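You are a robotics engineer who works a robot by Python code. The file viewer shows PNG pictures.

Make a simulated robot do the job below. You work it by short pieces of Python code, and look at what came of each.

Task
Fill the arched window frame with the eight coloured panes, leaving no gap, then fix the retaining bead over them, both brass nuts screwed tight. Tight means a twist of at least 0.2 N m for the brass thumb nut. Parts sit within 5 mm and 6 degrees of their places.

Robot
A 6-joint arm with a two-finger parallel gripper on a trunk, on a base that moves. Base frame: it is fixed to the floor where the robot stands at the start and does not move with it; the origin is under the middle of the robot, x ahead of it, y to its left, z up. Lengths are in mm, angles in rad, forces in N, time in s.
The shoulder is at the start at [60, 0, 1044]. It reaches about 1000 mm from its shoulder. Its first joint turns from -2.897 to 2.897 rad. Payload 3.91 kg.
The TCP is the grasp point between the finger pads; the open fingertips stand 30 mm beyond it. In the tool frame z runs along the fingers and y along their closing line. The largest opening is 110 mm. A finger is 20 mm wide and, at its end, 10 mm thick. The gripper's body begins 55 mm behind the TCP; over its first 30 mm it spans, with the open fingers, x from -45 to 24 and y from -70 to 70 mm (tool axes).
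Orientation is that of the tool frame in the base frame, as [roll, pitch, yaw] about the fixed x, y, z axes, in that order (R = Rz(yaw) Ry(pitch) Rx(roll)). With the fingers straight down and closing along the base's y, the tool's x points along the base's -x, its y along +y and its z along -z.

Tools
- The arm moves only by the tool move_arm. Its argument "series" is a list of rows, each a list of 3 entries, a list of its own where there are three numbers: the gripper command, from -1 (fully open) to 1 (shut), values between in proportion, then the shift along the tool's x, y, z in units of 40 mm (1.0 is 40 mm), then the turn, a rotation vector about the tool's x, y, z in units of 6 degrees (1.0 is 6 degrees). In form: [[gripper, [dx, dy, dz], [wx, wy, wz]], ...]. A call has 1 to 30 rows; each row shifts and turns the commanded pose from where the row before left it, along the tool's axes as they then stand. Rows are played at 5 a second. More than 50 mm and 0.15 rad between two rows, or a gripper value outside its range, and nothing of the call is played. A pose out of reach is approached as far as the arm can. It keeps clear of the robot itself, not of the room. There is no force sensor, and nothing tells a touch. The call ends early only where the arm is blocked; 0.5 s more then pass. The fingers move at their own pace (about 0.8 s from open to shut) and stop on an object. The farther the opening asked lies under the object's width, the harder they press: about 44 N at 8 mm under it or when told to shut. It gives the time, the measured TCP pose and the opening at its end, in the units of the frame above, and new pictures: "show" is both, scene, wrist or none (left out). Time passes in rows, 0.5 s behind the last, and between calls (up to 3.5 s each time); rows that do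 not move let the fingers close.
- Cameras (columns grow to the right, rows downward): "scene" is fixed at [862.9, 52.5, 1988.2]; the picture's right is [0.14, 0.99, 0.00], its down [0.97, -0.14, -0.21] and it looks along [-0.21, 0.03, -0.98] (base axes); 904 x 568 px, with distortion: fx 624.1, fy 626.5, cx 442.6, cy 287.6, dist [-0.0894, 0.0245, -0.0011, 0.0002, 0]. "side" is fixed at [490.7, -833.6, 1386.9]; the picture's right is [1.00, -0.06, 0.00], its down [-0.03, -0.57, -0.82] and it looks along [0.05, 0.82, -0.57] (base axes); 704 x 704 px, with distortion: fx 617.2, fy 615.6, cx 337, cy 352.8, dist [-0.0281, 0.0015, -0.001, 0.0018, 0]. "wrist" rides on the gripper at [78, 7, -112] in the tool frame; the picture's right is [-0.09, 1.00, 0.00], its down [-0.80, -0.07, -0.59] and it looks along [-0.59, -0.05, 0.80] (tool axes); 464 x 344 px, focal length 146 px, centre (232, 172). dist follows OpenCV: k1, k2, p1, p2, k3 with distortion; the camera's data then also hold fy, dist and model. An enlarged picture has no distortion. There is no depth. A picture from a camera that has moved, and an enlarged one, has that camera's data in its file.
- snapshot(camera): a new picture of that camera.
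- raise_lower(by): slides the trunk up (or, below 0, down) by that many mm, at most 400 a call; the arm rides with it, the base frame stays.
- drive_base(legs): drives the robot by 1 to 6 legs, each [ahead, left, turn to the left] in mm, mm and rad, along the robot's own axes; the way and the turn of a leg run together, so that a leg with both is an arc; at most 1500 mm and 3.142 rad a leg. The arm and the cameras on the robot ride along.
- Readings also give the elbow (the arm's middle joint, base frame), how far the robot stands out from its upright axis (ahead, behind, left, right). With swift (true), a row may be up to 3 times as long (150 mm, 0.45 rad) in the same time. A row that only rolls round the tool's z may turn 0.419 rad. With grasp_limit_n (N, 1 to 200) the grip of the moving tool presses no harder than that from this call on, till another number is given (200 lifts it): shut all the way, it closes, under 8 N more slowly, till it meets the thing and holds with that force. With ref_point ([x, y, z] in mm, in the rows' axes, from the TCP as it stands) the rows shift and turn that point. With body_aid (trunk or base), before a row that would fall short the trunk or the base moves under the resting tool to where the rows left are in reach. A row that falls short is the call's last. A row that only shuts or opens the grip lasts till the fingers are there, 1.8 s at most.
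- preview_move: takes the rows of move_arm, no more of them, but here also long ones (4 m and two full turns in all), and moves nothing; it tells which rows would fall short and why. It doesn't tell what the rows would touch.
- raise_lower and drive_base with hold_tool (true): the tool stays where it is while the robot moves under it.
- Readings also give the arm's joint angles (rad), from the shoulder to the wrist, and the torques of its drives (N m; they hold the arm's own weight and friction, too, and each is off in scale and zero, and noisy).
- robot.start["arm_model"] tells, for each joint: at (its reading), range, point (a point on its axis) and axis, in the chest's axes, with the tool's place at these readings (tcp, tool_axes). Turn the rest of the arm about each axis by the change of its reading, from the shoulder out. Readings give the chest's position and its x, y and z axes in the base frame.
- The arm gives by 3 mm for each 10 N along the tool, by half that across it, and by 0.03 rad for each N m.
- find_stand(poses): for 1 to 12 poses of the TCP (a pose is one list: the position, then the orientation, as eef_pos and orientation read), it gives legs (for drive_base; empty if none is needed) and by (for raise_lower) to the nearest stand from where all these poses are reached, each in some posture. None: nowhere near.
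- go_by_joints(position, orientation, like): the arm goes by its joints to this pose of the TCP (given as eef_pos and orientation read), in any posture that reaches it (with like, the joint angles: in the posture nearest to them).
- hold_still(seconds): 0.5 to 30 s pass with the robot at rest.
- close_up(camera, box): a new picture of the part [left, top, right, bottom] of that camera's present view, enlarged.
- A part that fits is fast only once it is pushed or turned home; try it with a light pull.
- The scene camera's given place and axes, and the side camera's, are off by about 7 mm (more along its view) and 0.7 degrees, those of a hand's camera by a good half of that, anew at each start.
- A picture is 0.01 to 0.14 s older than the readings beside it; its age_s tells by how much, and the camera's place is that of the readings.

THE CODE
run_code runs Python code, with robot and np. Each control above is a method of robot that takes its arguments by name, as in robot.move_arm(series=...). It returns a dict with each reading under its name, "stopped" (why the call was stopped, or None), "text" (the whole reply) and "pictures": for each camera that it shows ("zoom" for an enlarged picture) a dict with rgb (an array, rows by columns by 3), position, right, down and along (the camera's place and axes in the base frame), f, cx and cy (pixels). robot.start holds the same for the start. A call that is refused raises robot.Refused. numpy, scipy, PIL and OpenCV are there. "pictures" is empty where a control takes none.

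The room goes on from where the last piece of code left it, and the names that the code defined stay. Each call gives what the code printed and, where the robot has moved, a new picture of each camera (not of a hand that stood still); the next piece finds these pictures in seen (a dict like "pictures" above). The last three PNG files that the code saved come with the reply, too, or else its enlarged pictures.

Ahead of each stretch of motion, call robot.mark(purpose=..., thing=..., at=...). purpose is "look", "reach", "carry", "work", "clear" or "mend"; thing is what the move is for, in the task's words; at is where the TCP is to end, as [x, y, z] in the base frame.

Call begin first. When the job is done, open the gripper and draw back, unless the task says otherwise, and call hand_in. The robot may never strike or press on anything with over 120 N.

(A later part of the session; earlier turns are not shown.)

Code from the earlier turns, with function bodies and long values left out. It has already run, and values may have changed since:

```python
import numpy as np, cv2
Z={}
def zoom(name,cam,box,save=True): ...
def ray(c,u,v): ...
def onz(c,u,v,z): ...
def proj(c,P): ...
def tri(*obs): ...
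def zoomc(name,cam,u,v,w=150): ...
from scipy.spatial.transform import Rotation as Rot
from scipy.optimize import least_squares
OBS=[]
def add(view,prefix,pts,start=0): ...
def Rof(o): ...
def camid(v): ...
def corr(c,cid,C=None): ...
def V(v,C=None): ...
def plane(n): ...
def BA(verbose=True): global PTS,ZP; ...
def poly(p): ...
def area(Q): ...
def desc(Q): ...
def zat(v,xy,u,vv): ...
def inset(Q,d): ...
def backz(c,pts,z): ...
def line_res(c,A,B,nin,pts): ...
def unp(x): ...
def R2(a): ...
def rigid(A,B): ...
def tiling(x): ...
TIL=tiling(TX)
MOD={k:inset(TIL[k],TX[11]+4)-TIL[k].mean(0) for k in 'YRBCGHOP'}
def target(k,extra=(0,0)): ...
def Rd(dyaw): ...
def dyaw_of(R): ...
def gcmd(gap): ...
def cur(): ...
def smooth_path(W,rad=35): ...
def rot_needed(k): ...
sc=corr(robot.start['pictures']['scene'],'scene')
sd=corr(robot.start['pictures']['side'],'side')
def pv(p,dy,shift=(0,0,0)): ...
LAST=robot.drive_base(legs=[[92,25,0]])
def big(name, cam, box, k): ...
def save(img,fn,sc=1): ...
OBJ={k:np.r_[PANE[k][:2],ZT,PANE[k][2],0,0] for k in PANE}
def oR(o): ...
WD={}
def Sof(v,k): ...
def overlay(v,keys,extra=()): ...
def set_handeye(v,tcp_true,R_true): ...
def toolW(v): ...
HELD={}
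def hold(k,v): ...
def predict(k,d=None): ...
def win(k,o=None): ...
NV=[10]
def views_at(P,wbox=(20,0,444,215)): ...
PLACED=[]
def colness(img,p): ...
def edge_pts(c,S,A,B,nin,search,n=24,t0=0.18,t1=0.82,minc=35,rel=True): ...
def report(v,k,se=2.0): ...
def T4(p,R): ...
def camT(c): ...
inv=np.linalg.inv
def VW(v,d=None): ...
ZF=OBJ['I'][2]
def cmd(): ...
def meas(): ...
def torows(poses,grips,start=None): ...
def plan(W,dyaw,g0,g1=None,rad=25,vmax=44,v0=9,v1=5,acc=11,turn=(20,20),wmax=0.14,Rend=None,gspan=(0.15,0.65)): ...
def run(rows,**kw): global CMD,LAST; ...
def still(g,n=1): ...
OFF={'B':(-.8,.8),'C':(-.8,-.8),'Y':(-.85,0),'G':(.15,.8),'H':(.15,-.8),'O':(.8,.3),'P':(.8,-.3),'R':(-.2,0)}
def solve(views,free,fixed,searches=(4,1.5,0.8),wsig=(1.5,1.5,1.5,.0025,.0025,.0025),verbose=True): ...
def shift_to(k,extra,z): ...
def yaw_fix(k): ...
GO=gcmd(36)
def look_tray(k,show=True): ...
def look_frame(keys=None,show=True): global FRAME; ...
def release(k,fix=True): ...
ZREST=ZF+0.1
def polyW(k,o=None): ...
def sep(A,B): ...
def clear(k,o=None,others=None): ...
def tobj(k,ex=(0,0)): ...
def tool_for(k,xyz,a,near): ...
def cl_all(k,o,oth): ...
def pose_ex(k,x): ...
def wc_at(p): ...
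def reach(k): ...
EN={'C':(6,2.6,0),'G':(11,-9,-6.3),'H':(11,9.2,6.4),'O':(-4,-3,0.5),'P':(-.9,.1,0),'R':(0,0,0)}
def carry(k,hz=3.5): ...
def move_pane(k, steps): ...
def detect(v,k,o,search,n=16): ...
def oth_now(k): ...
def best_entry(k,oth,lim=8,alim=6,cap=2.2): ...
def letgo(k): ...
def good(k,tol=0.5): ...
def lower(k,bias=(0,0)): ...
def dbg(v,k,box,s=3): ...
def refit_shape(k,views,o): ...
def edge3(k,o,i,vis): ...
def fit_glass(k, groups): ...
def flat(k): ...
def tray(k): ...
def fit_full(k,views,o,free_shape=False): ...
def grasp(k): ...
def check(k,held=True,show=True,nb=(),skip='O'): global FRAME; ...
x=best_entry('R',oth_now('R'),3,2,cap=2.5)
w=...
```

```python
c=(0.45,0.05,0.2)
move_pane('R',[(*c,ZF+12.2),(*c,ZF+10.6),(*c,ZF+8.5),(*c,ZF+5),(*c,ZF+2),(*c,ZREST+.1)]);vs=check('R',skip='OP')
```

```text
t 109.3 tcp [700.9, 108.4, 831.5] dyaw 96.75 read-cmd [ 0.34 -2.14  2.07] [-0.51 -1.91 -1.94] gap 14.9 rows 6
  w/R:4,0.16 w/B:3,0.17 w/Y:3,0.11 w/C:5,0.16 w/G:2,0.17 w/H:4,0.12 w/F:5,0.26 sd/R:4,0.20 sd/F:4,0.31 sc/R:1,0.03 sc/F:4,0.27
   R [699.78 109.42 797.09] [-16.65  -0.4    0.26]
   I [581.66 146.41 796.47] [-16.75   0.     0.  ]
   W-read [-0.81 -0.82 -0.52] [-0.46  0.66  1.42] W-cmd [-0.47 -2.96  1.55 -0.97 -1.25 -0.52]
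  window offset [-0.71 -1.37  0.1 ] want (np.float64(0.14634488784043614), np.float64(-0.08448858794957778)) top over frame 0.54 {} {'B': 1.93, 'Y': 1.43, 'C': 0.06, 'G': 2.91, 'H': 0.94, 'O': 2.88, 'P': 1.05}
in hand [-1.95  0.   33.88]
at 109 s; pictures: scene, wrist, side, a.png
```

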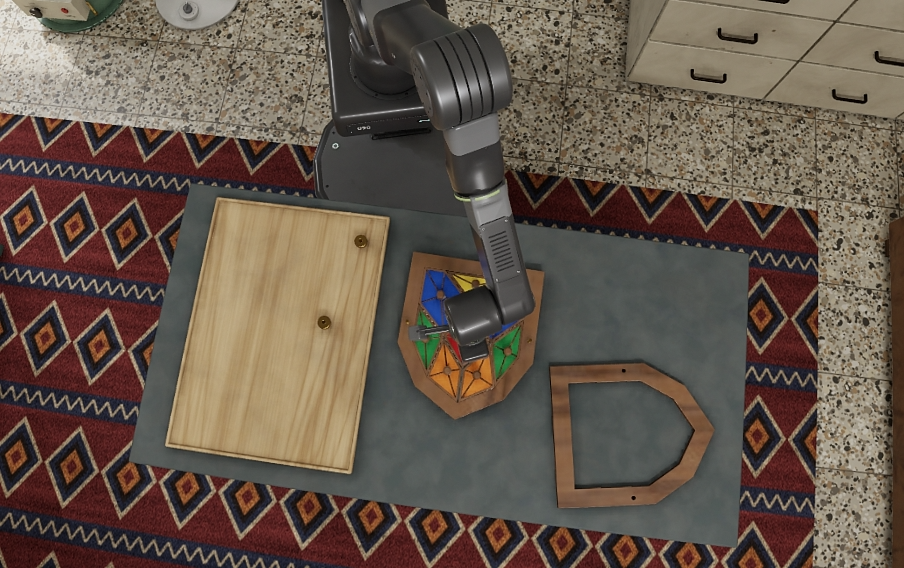

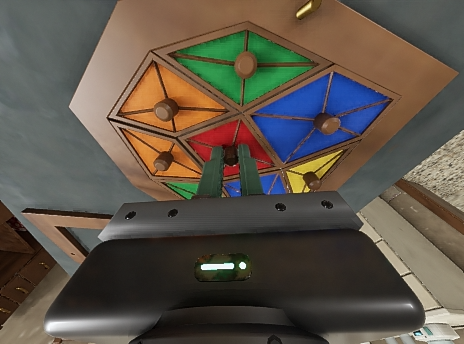

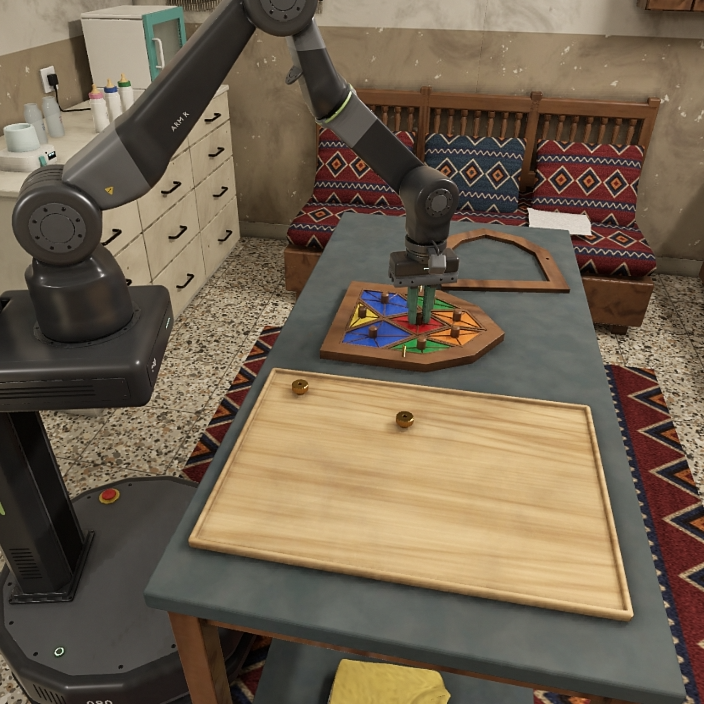

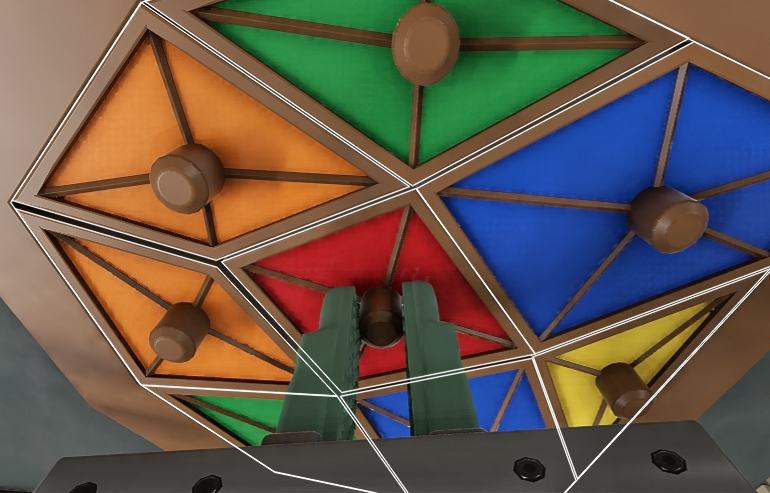

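```python
big('sc_b2','scene',[540,350,725,518],6);big('sd_b2','side',[425,222,578,300],6)
bv=['sc_b2','sd_b2']
for se in (2,1):
    E=[e for v in bv for k in 'DE' for e in detect(v,k,OBJ['D'],se)]
    def res(x):
        o=np.r_[x[:4],0,0];MOD['D']=inset(TIL['I'],-x[4]);MOD['E']=inset(TIL['I'],x[5])
        return np.concatenate([(line_res(V(v),*edge3(k,o,i,vis),pts)-.25)/.8 for v,k,i,vis,pts in E])
    s=least_squares(res,np.r_[OBJ['D'][:4],28.4,4.3],loss='cauchy',x_scale='jac');r=res(s.x);OBJ['D'][:4]=s.x[:4];OBJ['E']=OBJ['D'].copy()
print(s.x[:3],np.degrees(s.x[3]),s.x[4:],np.median(abs(r)),[(e[0][:2],e[1],e[2]) for e in E])
def blob(v,P,r_mm=7,thr=0.5):
    c=VW(v);u=proj(c,P)[0];s_=c['f']/((P-c['position'])@c['along']);r=int(r_mm*s_)
    x0,y0=int(u[0])-r,int(u[1])-r;g=Z[v]['rgb'][y0:y0+2*r+1,x0:x0+2*r+1].astype(float).mean(2)
    bg=np.median(g);m=(g<g.min()+thr*(bg-g.min())).astype(np.uint8);n,lab,st,cen=cv2.connectedComponentsWithStats(m);i=1+np.argmax(st[1:,4])
    return cen[i]+[x0+.5,y0+.5],2*np.sqrt(st[i,4]/np.pi)/s_
HOLE=[]
for n in('L0','L1'):
    P=tri(*[(V(v),a,b) for m,v,a,b in OBS if m==n])[0];u,d=blob('sc_b2',P);Pw=onz(V('sc_b2'),*u,OBJ['D'][2]);h=R2(-OBJ['D'][3])@(Pw[:2]-OBJ['D'][:2]);HOLE.append(h);print(n,Pw,'dia',d,'in bead',h)
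for n in('S0','S1'):
    P,r=tri(*[(V(v),a,b) for m,v,a,b in OBS if m==n]);print(n,P,r,'in frame',R2(-OBJ['I'][3])@(P[:2]-OBJ['I'][:2]))
def cen(Q):
    cr=Q[:,0]*np.roll(Q[:,1],-1)-Q[:,1]*np.roll(Q[:,0],-1);return ((Q+np.roll(Q,-1,0))*cr[:,None]).sum(0)/(3*cr.sum())
print('centroid',(cen(MOD['D'])*area(MOD['D'])-cen(MOD['E'])*area(MOD['E']))/(area(MOD['D'])-area(MOD['E'])),MOD['D'],MOD['E'])
o=OBJ['D'];print('bottom',zat('sd_bead',np.r_[R2(o[3])@MOD['D'][1]+o[:2],0],75,489),zat('sd_bead',np.r_[R2(o[3])@MOD['D'][0]+o[:2],0],655,502))
save(overlay('sc_b2','DE'),'a.png',.8)
```

```text
[906.57 273.9  788.1 ] 83.87936653654761 [28.54  4.6 ] 0.47303378402744267 [('sc', 'D', 1), ('sc', 'D', 2), ('sc', 'D', 3), ('sc', 'D', 4), ('sc', 'D', 5), ('sc', 'D', 6), ('sc', 'E', 0), ('sd', 'D', 2), ('sd', 'D', 3), ('sd', 'D', 4), ('sd', 'D', 5), ('sd', 'D', 6), ('sd', 'E', 0)]
L0 [802.3  398.51 788.1 ] dia 7.69832013751955 in bead [112.78 116.96]
L1 [1035.47  373.56  788.1 ] dia 7.873760597086773 in bead [ 112.84 -117.54]
S0 [656.06   1.93 819.59] [np.float64(0.09299416806319047), np.float64(0.09299416806317735)] in frame [ 112.88 -116.91]
S1 [723.2  226.02 819.47] [np.float64(0.06865292418809996), np.float64(0.06865292418790961)] in frame [112.59 117.02]
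centroid [100.9   0. ] [[ -28.54 -130.41]
 [ -28.54  130.41]
 [ 152.31  130.41]
 [ 228.33   85.05]
 [ 279.42    0.  ]
 [ 228.33  -85.05]
 [ 152.31 -130.41]] [[  4.6  -97.28]
 [  4.6   97.28]
 [143.17  97.28]
 [204.21  60.86]
 [240.77   0.  ]
 [204.21 -60.86]
 [143.17 -97.28]]
bottom 779.9892124901174 779.7705186182175
at 109 s; pictures: a.png
```

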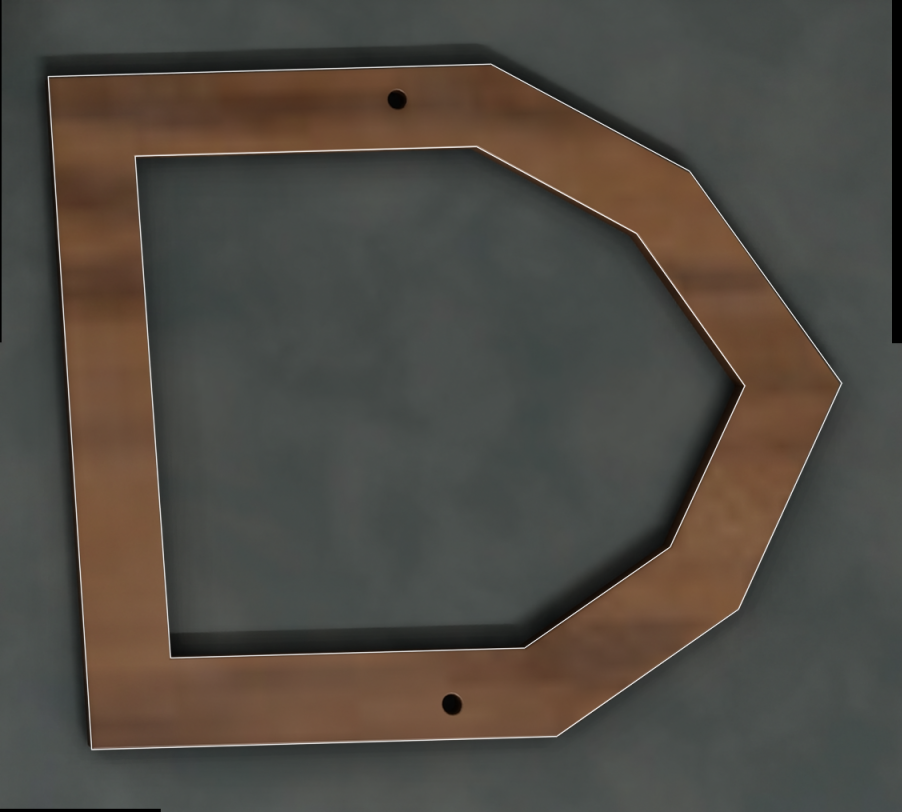

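```python
move_pane('R',[(0,0,0.1,ZREST+.1)]);OBJ['R'][:2]=target('R')[:2];OBJ['R'][2]=ZREST
letgo('R')
GB=np.array([101,113.85])
def bead_pt(q,z=0,o=None): o=OBJ['D'] if o is None else o;return o[:3]+oR(o)@np.r_[q,z]
gp=bead_pt(GB);h=np.r_[gp[:2],834];e,w=wc_at(h);print(gp,e,w);h=h-e
p,R=cmd();robot.mark(purpose='reach',thing='retaining bead',at=[h[0],h[1],811.5])
run(plan([[p[0],p[1],880],[h[0],h[1],880],h],np.degrees(OBJ['D'][3])-np.degrees(w[2]/1e3),GO,gcmd(52),rad=[22,26],turn=(22,20),v0=8,v1=6,Rend=-w*[1e-3,1e-3,0],gspan=(.3,.7)))
fv=look_frame()
vs=views_at(gp);solve(vs,{'D':np.array([2,2,.03,.01,1e-4,1e-4])},['I','G','B'],searches=(3,1.5,.8),wsig=(1.2,1.2,.8,.002,.002,.002))
p,R=toolW(vs[0]);print(p,proj(V(vs[1]),[p+R@[10,s*31,30] for s in(-1,1)]))
save(overlay(vs[0],'DEF'),'a.png');save(Z[vs[1]]['rgb'],'c.png')
```

```text
t 109.8 tcp [702.2, 110.1, 830.8] dyaw 96.75 read-cmd [ 0.45 -1.42  1.71] [-0.39 -2.9  -1.94] gap 14.9 rows 1
t 110.6 tcp [701.9, 109.8, 830.4] dyaw 97.26 read-cmd [ 0.15 -1.72  1.31] [-4.2  -4.57  7.07] gap 36.2 rows 1
[804.14 386.46 788.1 ] [-1.59 -1.02  1.03] [ 1.2  -3.06  2.97]
t 113.7 tcp [807.8, 386.1, 835.1] dyaw 83.69 read-cmd [ 2.08 -1.38  2.13] [-3.49  0.07 -0.41] gap 51.8 rows 12
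frame [581.63 146.33] -16.76
   B offset [-0.52  0.82 -0.06] top 0.10 tilt [0.1  0.04]
   Y offset [-0.29  0.2   0.15] top 0.37 tilt [0.19 0.38]
   C offset [-0.57 -0.94  0.09] top 0.18 tilt [0.08 0.09]
   G offset [0.37 0.9  0.02] top -0.03 tilt [0.02 0.05]
   H offset [ 0.51 -0.95  0.11] top 0.14 tilt [0.05 0.1 ]
   O offset [0.1  1.27 0.16] top 0.18 tilt [-0.08  0.17]
   P offset [ 0.79 -0.73  0.07] top 0.39 tilt [ 0.09 -0.05]
   R offset [-0.29  0.41  0.65] top 0.13 tilt [-0.2   0.19]
  w/D:4,0.24 w/E:1,0.27 sd/D:3,0.14 sd/E:2,0.23 sc/D:3,0.32 sc/E:1,0.08
   D [906.45 273.9  788.11] [83.93  0.    0.  ]
   W-read [-0.4   0.46 -0.68] [ 1.64 -1.36 -0.32] W-cmd [ 1.68 -0.92  1.46 -1.85 -1.29 -0.73]
[807.4  386.56 834.42] [[432.03 335.31]
 [298.41 332.22]]
at 114 s; pictures: scene, wrist, side, b.png, a.png, c.png
```

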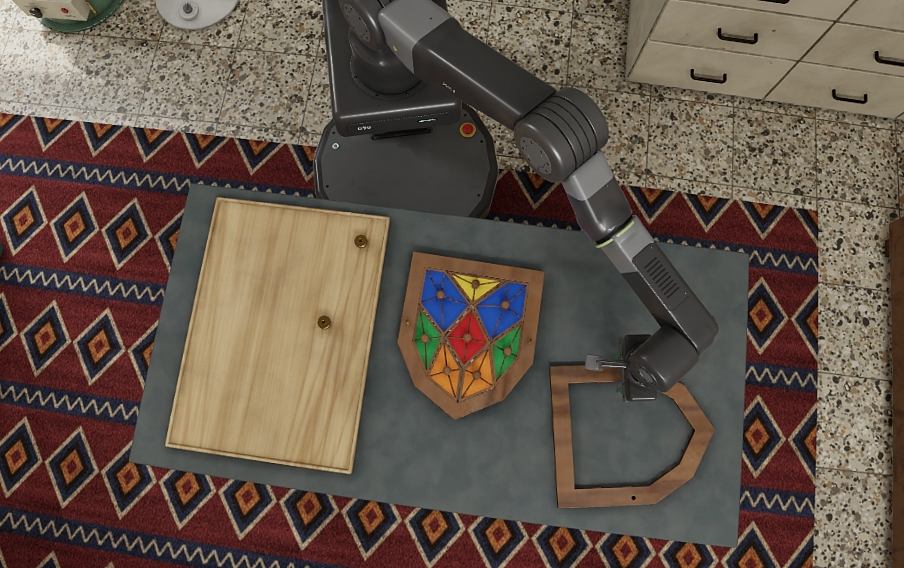

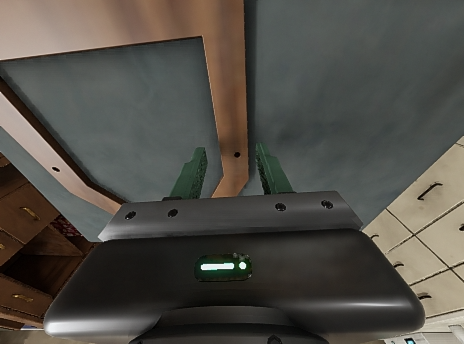

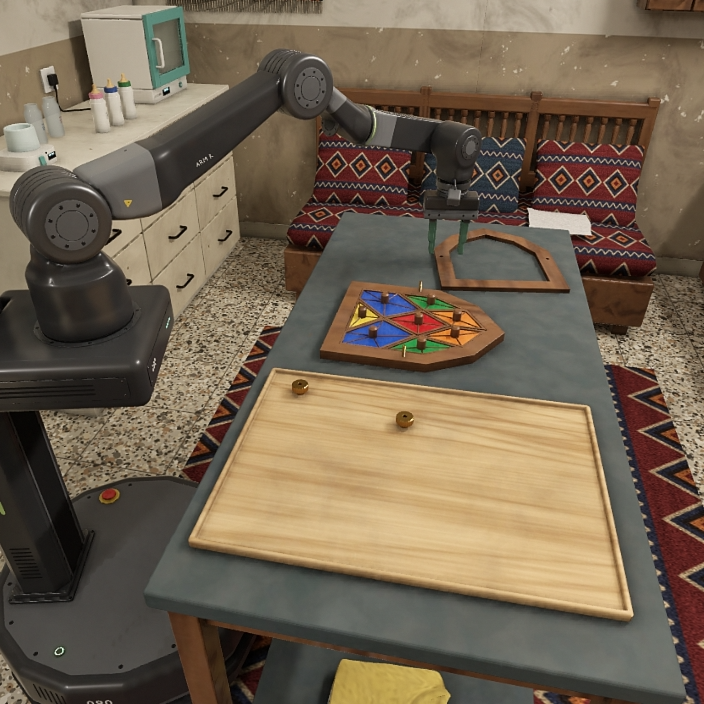

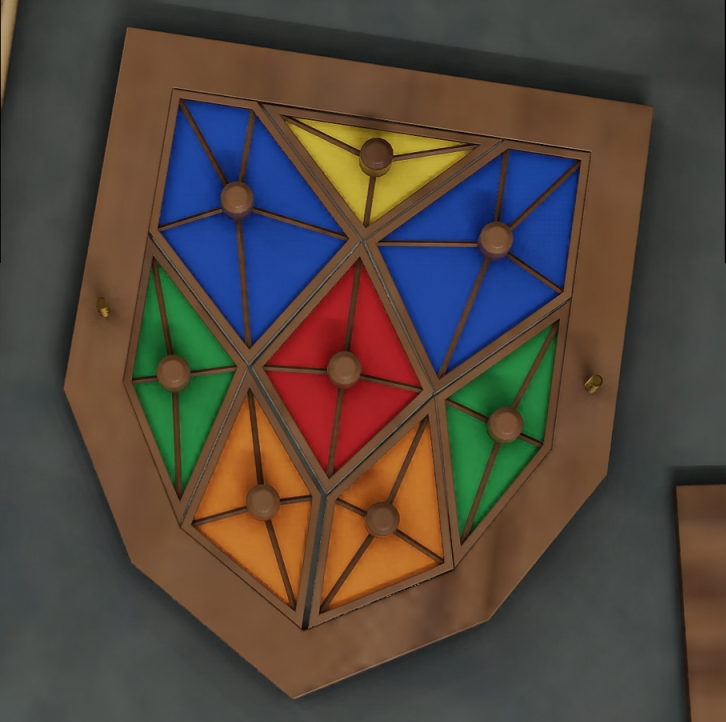

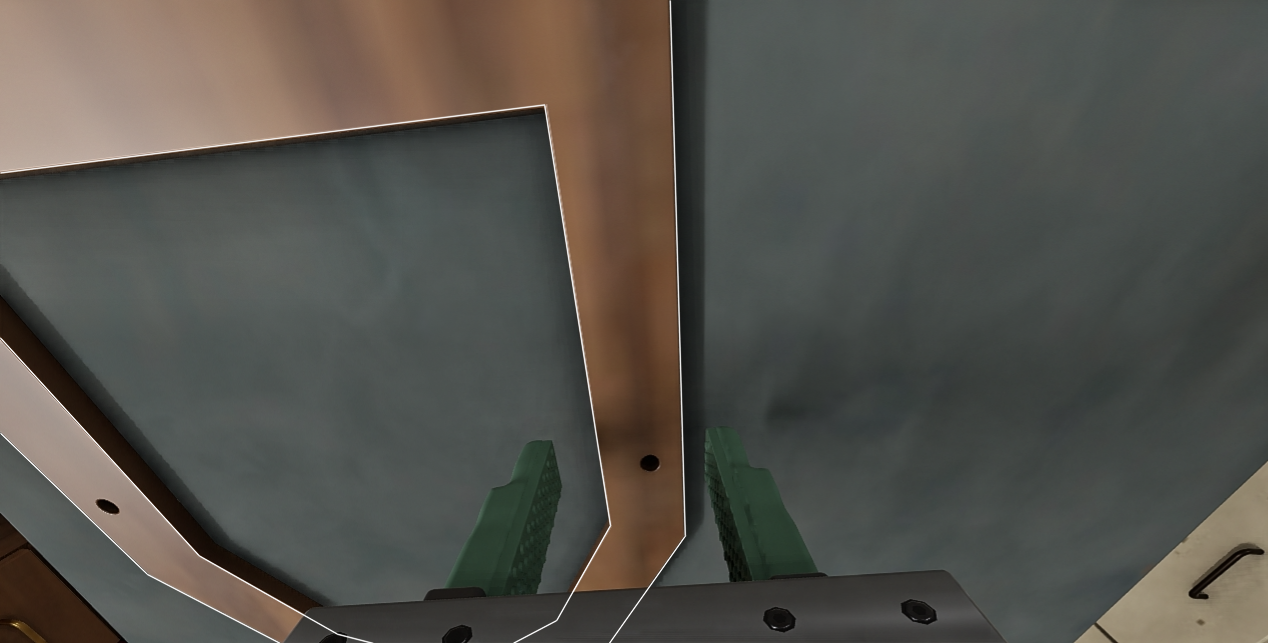

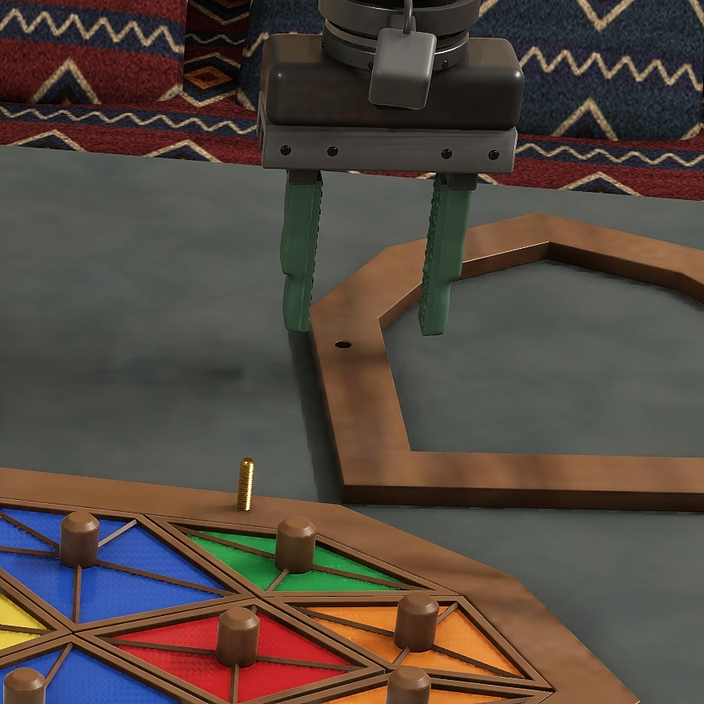

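```python
for k in PLACED: OBJ[k]=flat(k)
pw,Rw=toolW(vs[0]);p,R=cmd();g=p+np.r_[bead_pt(GB)[:2]-pw[:2],811.1-pw[2]]+[0.8,0,0]
run(plan([g],dyaw_of(R)+0.15,gcmd(52),v0=6,v1=2.5,vmax=8,acc=3)+still(gcmd(52))+still(1),grasp_limit_n=200)
vs=views_at(bead_pt(GB));solve(vs,{'D':np.array([2,2,.1,.01,1e-3,1e-3])},[],searches=(3,1.5,.8),wsig=(1.2,1.2,.8,.002,.002,.002));hold('D',vs[0]);print(toolW(vs[0])[0])
save(Z[vs[1]]['rgb'][200:520,150:560],'a.png',2)
def bead_views():
    NV[0]+=1;n=NV[0];o=OBJ['D'];P=np.array([bead_pt(q) for q in MOD['D']]);vs=[f'w{n}',f'sd_{n}',f'sc_{n}']
    big(vs[0],'wrist',[0,0,400,220],3)
    for nm,cam,c in((vs[1],'side',sd),(vs[2],'scene',sc)):
        u=proj(c,P);big(nm,cam,[u[:,0].min()-8,u[:,1].min()-8,u[:,0].max()+8,u[:,1].max()+(40 if cam=='side' else 8)],5)
    return vs
if 29<LAST['finger_gap']<34.5:
    robot.mark(purpose='carry',thing='retaining bead',at=[711.,226.,828.])
    p,R=cmd();run(plan([p+[0,0,62]],dyaw_of(R),1,v0=4,v1=6,vmax=18,acc=5))
    predict('D');vs=bead_views();solve(vs,{'D':np.array([3,3,15,.02,.08,.08])},['I'],searches=(10,5,2,.8));hold('D',vs[0])
    save(overlay(vs[1],'DE'),'b.png')
```

```text
t 115.9 tcp [803.2, 385.8, 812.0] dyaw 83.91 read-cmd [ 0.15 -1.49  2.36] [-3.94 -4.11  0.99] gap 32.4 rows 6
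  w/D:3,0.21 w/E:1,0.31 sd/D:3,0.15 sd/E:2,0.29 sc/D:3,0.21 sc/E:1,0.05
   D [905.14 274.03 788.19] [83.75 -0.    0.03]
   W-read [-0.2  -0.28 -1.09] [0.64 0.03 0.58] W-cmd [-0.04 -1.77  1.26 -3.3  -4.08  1.57]
in hand [ 100.01 -113.29   23.32]
[803.   385.52 810.91]
t 117.7 tcp [803.1, 386.6, 873.5] dyaw 84.09 read-cmd [ 0.05 -0.69  1.86] [-3.28  2.04  3.97] gap 32.4 rows 6
  w/D:1,0.08 w/E:1,0.31 sd/D:5,0.58 sd/E:2,0.64 sc/D:6,0.49 sc/E:1,0.32
   D [903.86 275.32 849.05] [83.74  0.02  0.54]
   W-read [-1.39 -0.38  0.48] [ 0.46 -0.05 -1.09] W-cmd [-1.33 -1.07  2.34 -2.82  1.99  2.88]
in hand [  99.54 -113.25   24.86]
at 118 s; pictures: scene, wrist, side, a.png, b.png
```

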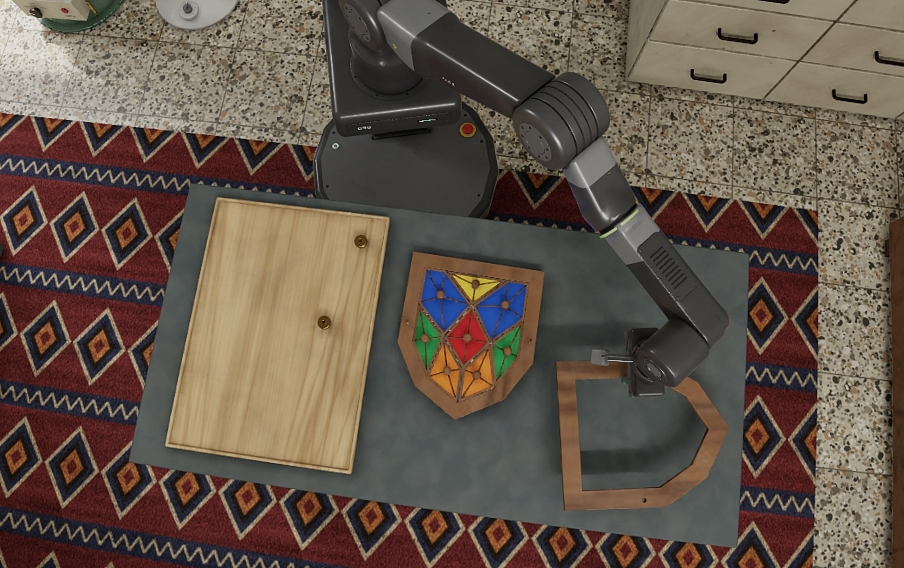

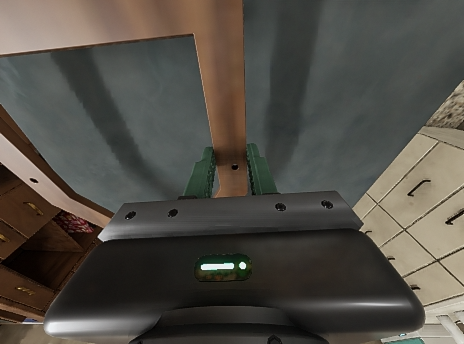

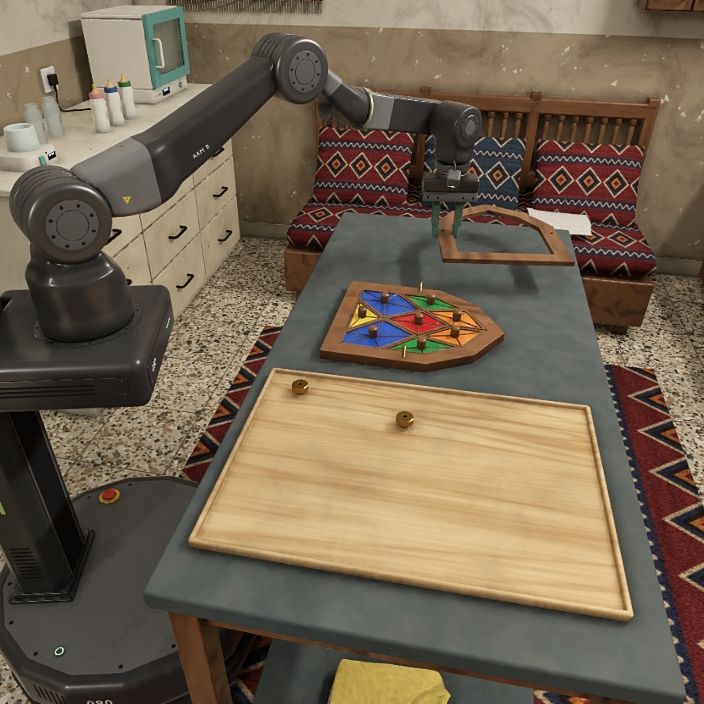

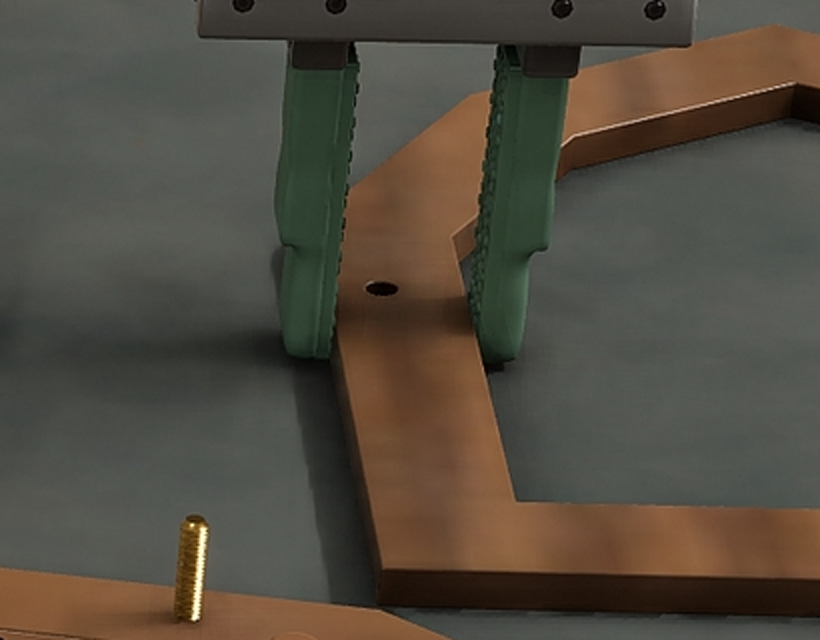

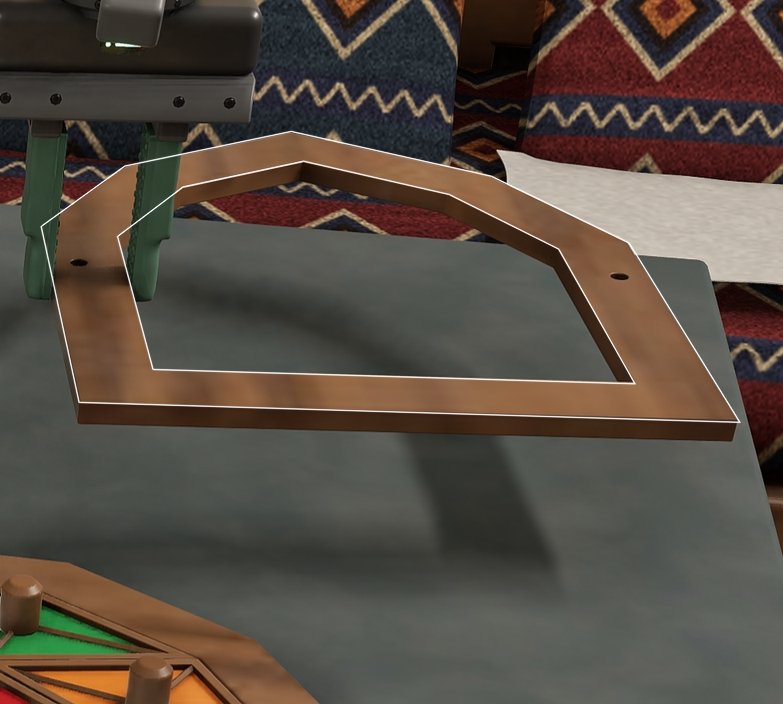

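```python
HOLE=[np.array([112.8,117.1]),np.array([112.8,-117.1])]
def frame_pt(q,z): return np.r_[R2(OBJ['I'][3])@q+OBJ['I'][:2],z]
STUD=[frame_pt(np.array([112.65,117.0]),819.5),frame_pt(np.array([112.85,-116.95]),819.5)]
Tb=T4(np.r_[OBJ['I'][:2],832.3],Rot.from_rotvec([0,0,OBJ['I'][3]]).as_matrix());Tt=Tb@inv(T4(*HELD['D']))
e,w=wc_at(Tt[:3,3]);e[1]=-0.5;q=Tt[:3,3]-e;Rq=Rot.from_rotvec(-w/1e3).as_matrix()@Tt[:3,:3];dy=dyaw_of(Rq);tl=Rot.from_matrix(Rq@Rd(dy).T).as_rotvec();print(q,dy,tl*1e3,e,w)
p,R=cmd();run(plan([[q[0],q[1],p[2]],q],dy,1,rad=10,turn=(0,16),v0=3,v1=3,acc=3,wmax=0.105,Rend=tl))
predict('D');vs=bead_views()
solve([vs[0]],{},list('BYCGHR'),searches=(3,1.5,.8));predict('D',WD[vs[0]]);print(OBJ['D'][:3],np.degrees(OBJ['D'][3:]))
def circ(P,r): a=np.linspace(0,2*np.pi,24);return P+np.c_[r*np.cos(a),r*np.sin(a),0*a]
ex=[circ(bead_pt(h),4) for h in HOLE]
print([bead_pt(h)-s for h,s in zip(HOLE,STUD)])
save(overlay(vs[0],'DE',ex),'a.png');save(overlay(vs[1],'DE',ex),'b.png');save(overlay(vs[2],'DE',ex),'c.png')
```

```text
[710.2  227.3  855.57] -16.601789732111484 [-4.69  8.    0.02] [-0.87 -0.5   0.65] [ 1.12 -2.82  2.24]
t 122.3 tcp [711.2, 227.0, 857.4] dyaw -16.13 read-cmd [ 1.   -0.3   1.83] [ 0.77 -1.61  8.16] gap 32.4 rows 21
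  w/B:4,0.24 w/Y:3,0.13 w/C:5,0.15 w/G:2,0.12 w/H:4,0.25 w/R:4,0.18
   W-read [-1.6  -0.73 -0.24] [-1.59 -3.49 -0.84] W-cmd [-0.6  -1.03  1.59 -0.83 -5.09  7.32]
[582.37 145.11 833.11] [-16.47  -0.11  -0.13]
[array([ 0.5 , -0.45, 13.77]), array([ 1.37, -0.98, 14.06])]
at 122 s; pictures: scene, wrist, side, a.png, b.png, c.png
```

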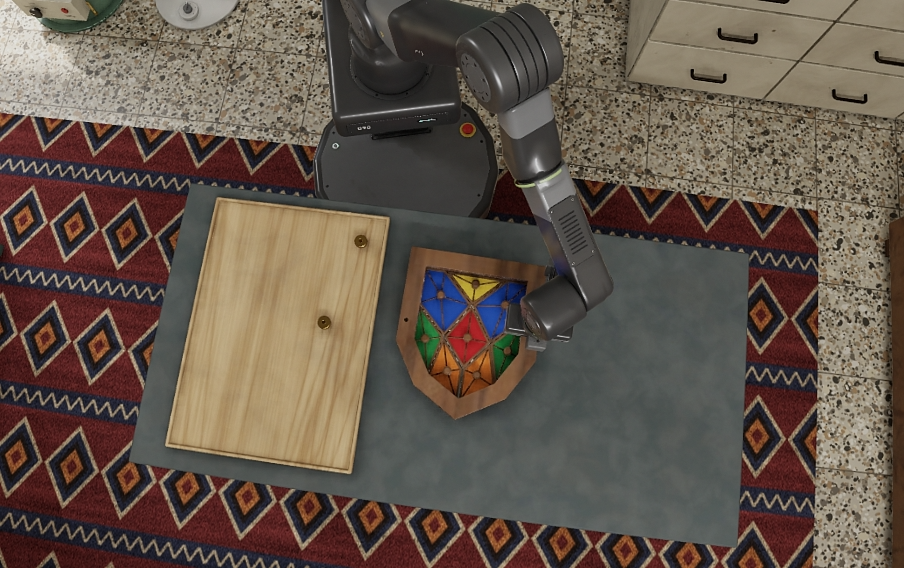

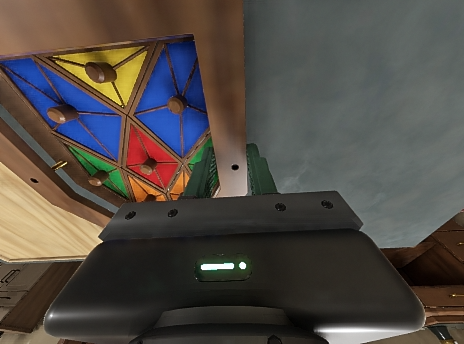

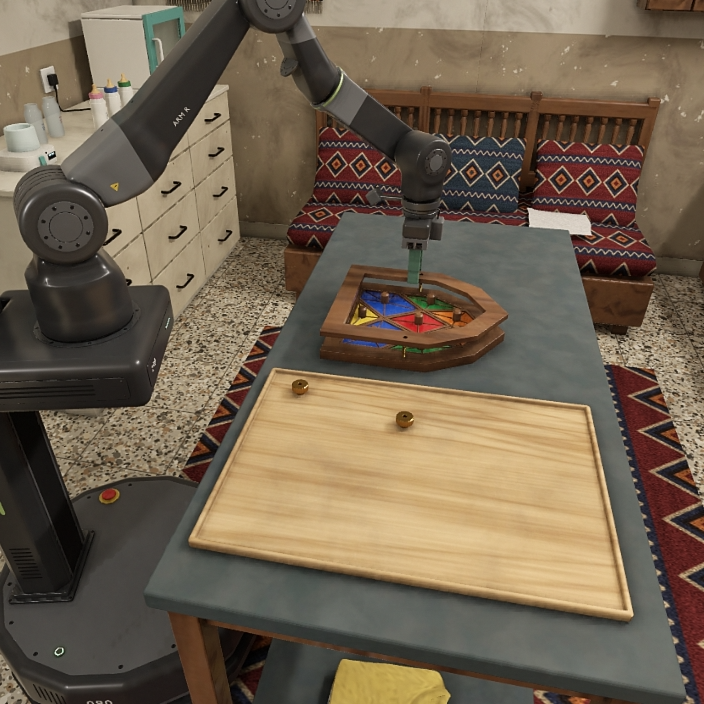

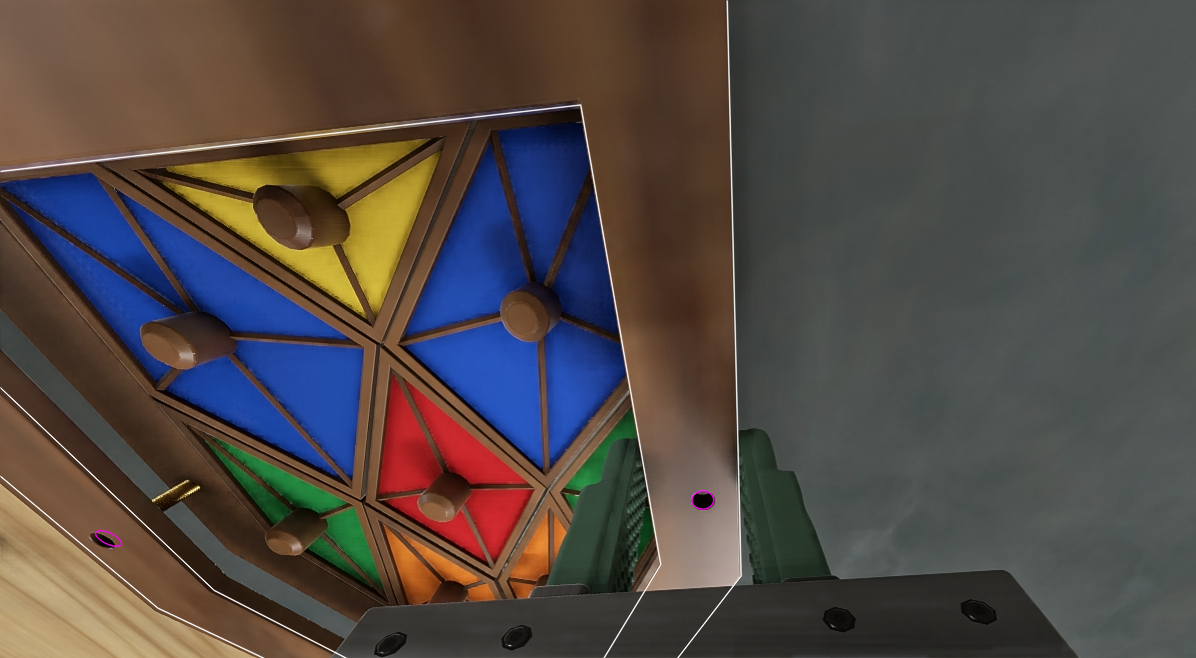

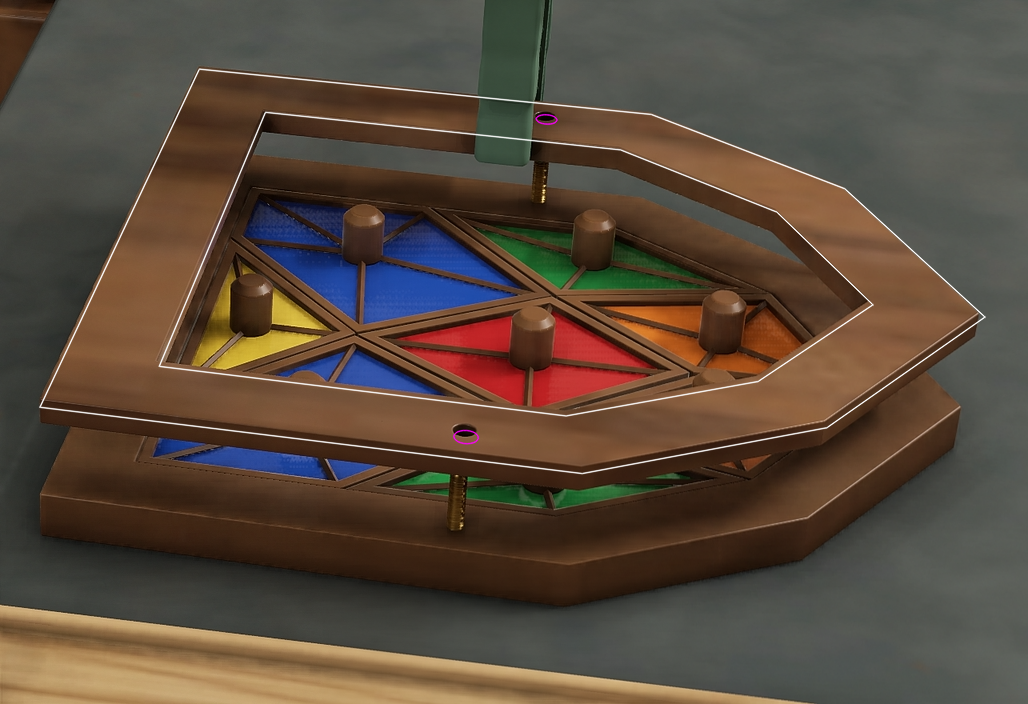

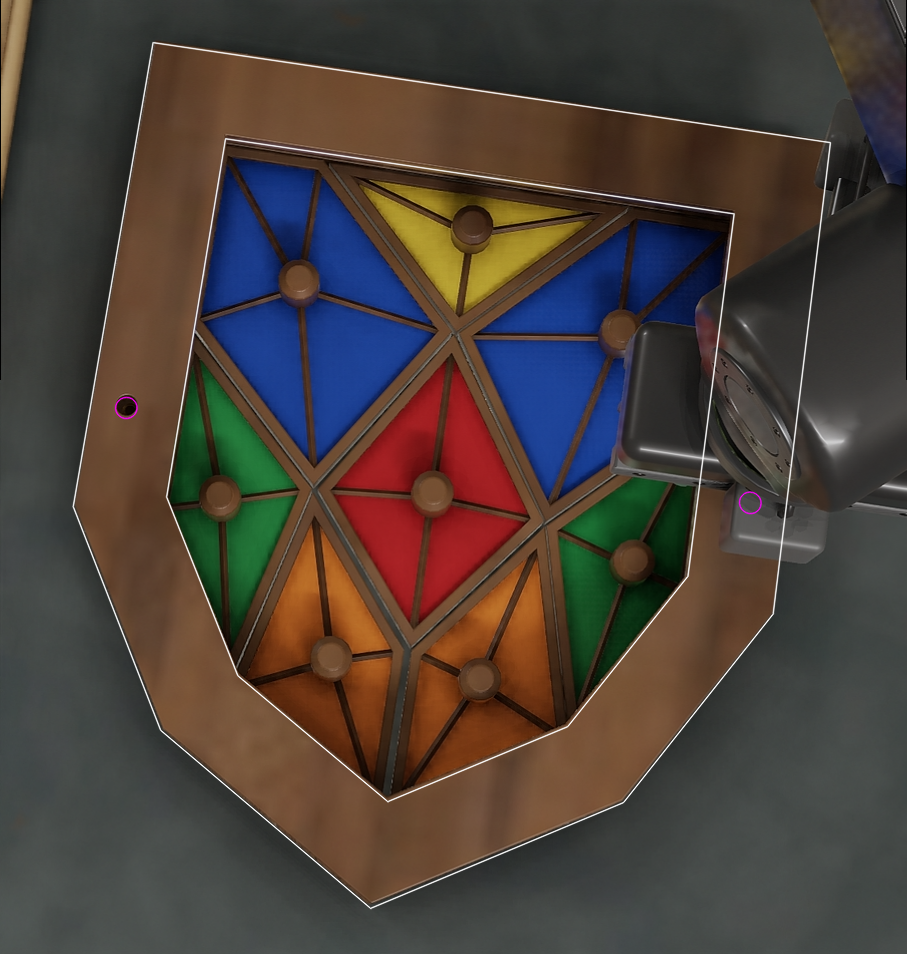

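```python
def holes(vs,show=False):
    H=[]
    for j,h in enumerate(HOLE):
        P=bead_pt(h);ob=[]
        for v in (vs[:2] if j==0 else vs):
            u,d=blob(v,P,7,0.45);ob.append((VW(v),*u))
        Q,r=tri(*ob);H.append(Q);print(' hole',j,'minus stud',Q-STUD[j],np.round(r,2),[np.round(o[1:],1).tolist() for o in ob])
    return H
H=holes(vs)
Hs=tri((VW(vs[1]),*blob(vs[1],bead_pt(HOLE[1]),7,.45)[0]),(VW(vs[2]),*blob(vs[2],bead_pt(HOLE[1]),7,.45)[0]));print(Hs[0]-STUD[1],Hs[1],np.linalg.norm(H[0]-H[1]))
print(proj(V(vs[1]),[np.r_[s[:2],ZF] for s in STUD]))
o0=OBJ['D'].copy();solve(vs[1:],{'D':np.array([3,3,3,.02,.03,.03])},[],searches=(2.5,1.2,.8));print([bead_pt(h)-s for h,s in zip(HOLE,STUD)])
c=Z[vs[1]]['rgb'];save(np.hstack([c[90:230,490:610],c[405:545,400:520]]),'a.png',4)
```

```text
hole 0 minus stud [ 0.11 -0.09 14.96] [0.12 0.12] [[703.5, 501.3], [545.4, 116.5]]
 hole 1 minus stud [ 0.48 -3.42 11.56] [2.79 2.82 2.68] [[103.1, 540.9], [463.1, 456.1], [126.8, 405.3]]
[-0.01 -1.2   7.02] [np.float64(0.8254715006069153), np.float64(0.8254715006068362)] 237.05714654922195
[[537.9  201.82]
 [454.58 527.93]]
  sd/D:4,0.11 sc/D:5,0.21 sc/E:1,0.43
   D [581.59 145.79 833.88] [-16.61   0.01  -0.11]
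[array([-0.08, -0.12, 14.68]), array([ 0.24, -0.48, 14.51])]
at 122 s; pictures: a.png
```

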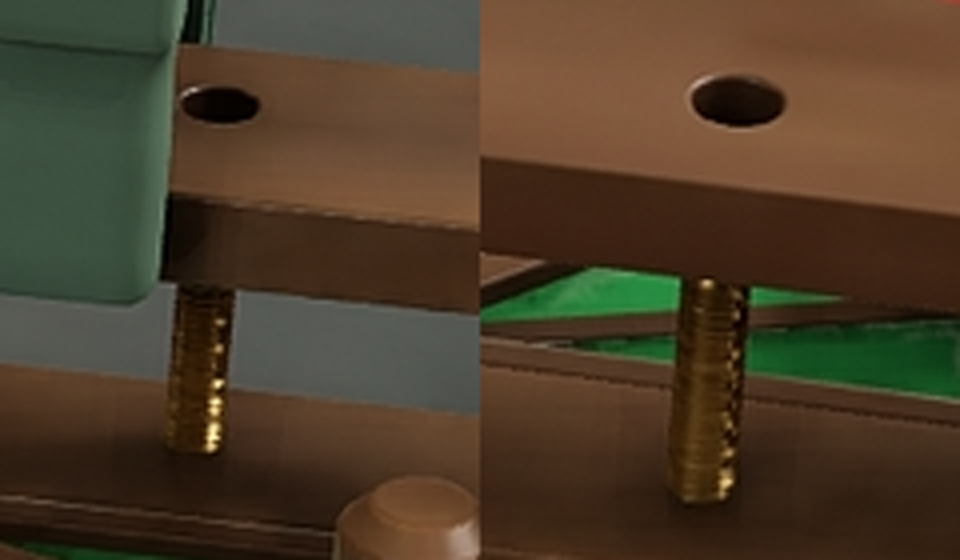

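```python
Q,r=tri((VW(vs[1]),464.5,430),(VW(vs[2]),126.8,405.3));print(Q-STUD[1],r)
hold('D',vs[0])
def bead_state():
    predict('D');vs=bead_views();solve([vs[0]],{},list('BYCGHR'),searches=(3,1.5,.8));predict('D',WD[vs[0]]);print('by wrist',[bead_pt(h)-s for h,s in zip(HOLE,STUD)])
    solve(vs[1:],{'D':np.array([1,1,1,.01,.02,.02])},[],searches=(2.5,1.2,.8));print('by outline',[bead_pt(h)-s for h,s in zip(HOLE,STUD)])
    save(overlay(vs[1],'',[circ(bead_pt(h),4) for h in HOLE]),'a.png');return vs
p,R=cmd();run(torows([(p+[0,0.15,-z],R) for z in(2.5,5,7,9,11)],[1]*5));vs=bead_state()
```

```text
[ 0.8  -0.57 16.56] [np.float64(0.052402657949731014), np.float64(0.05240265794970987)]
in hand [ 100.48 -112.82   24.09]
t 123.6 tcp [710.9, 226.4, 845.8] dyaw -16.13 read-cmd [ 0.7  -1.05  1.23] [ 0.77 -1.61  8.16] gap 32.4 rows 5
  w/B:4,0.22 w/Y:3,0.17 w/C:5,0.16 w/G:2,0.26 w/H:4,0.15 w/R:4,0.18
   W-read [-1.42 -0.41  0.18] [-1.83 -2.89 -0.7 ] W-cmd [-0.72 -1.46  1.41 -1.07 -4.49  7.45]
by wrist [array([-0.21, -0.41,  3.5 ]), array([ 0.14, -0.77,  3.42])]
  sd/D:4,0.11 sc/D:5,0.21 sc/E:2,0.46
   D [581.59 145.78 823.21] [-16.59   0.01  -0.08]
by outline [array([-0.11, -0.08,  3.92]), array([ 0.3 , -0.46,  3.8 ])]
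at 124 s; pictures: scene, wrist, side, a.png
```

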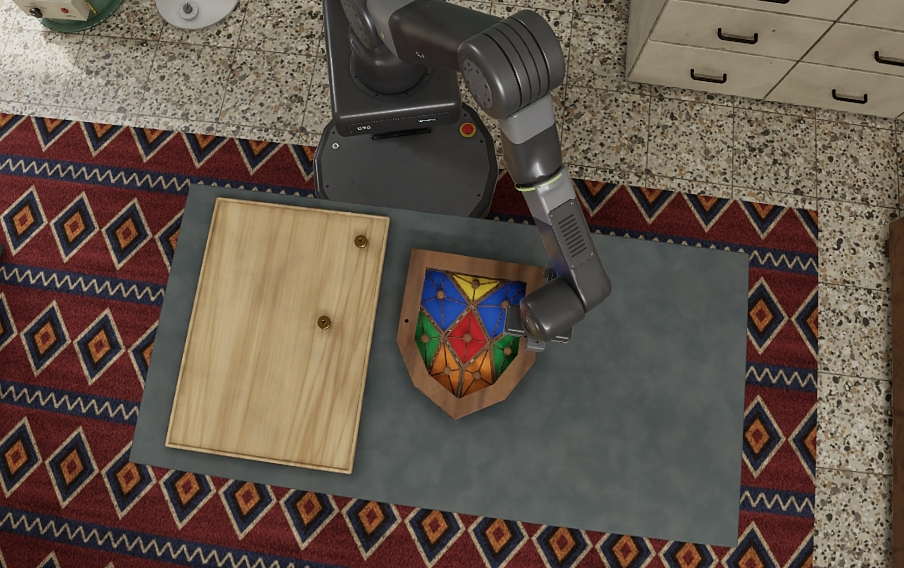

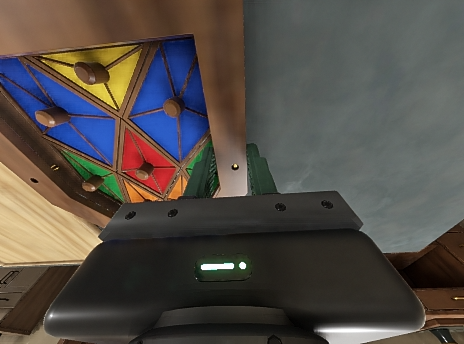

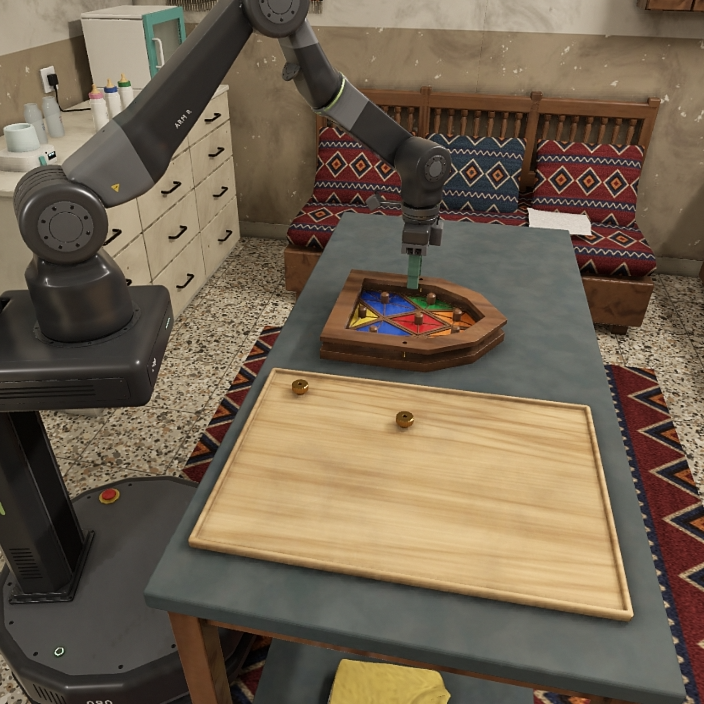

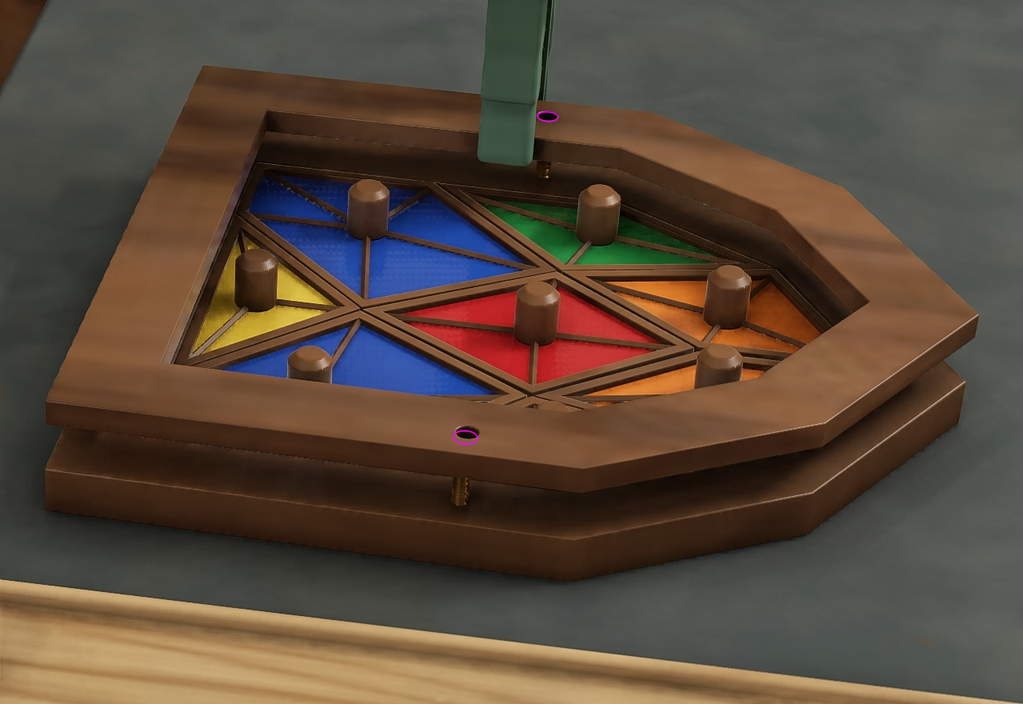

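```python
p,R=cmd();tb=Rot.from_rotvec(np.r_[R2(OBJ['I'][3])@[1,0],0]*0.006).as_matrix()
run(torows([(p+[0,0.1,-z],Rot.from_rotvec(np.r_[R2(OBJ['I'][3])@[1,0],0]*0.006*z/18.5).as_matrix()@R) for z in(3,7,11,14.5,17,18.5)],[1]*6));vs=bead_state()
```

```text
t 125.0 tcp [710.3, 226.6, 830.7] dyaw -16.36 read-cmd [ 0.1  -0.95  4.63] [-1.04 -4.19  4.12] gap 32.4 rows 6
  w/B:3,0.16 w/Y:3,0.11 w/C:4,0.10 w/G:2,0.32 w/H:4,0.19 w/R:4,0.08
   W-read [-1.29 -0.34 -0.94] [-0.58 -2.04 -0.02] W-cmd [-1.19 -1.29  3.69 -1.62 -6.22  4.1 ]
by wrist [array([ -0.61,  -0.06, -12.68]), array([ -1.  ,  -0.2 , -14.16])]
  sd/D:4,0.30 sd/E:2,0.29 sc/D:5,0.30 sc/E:1,0.34
   D [581.26 146.21 806.83] [-16.73  -0.05   0.12]
by outline [array([ -0.24,   0.  , -13.05]), array([ -0.38,  -0.21, -12.69])]
at 125 s; pictures: scene, wrist, side, a.png
```

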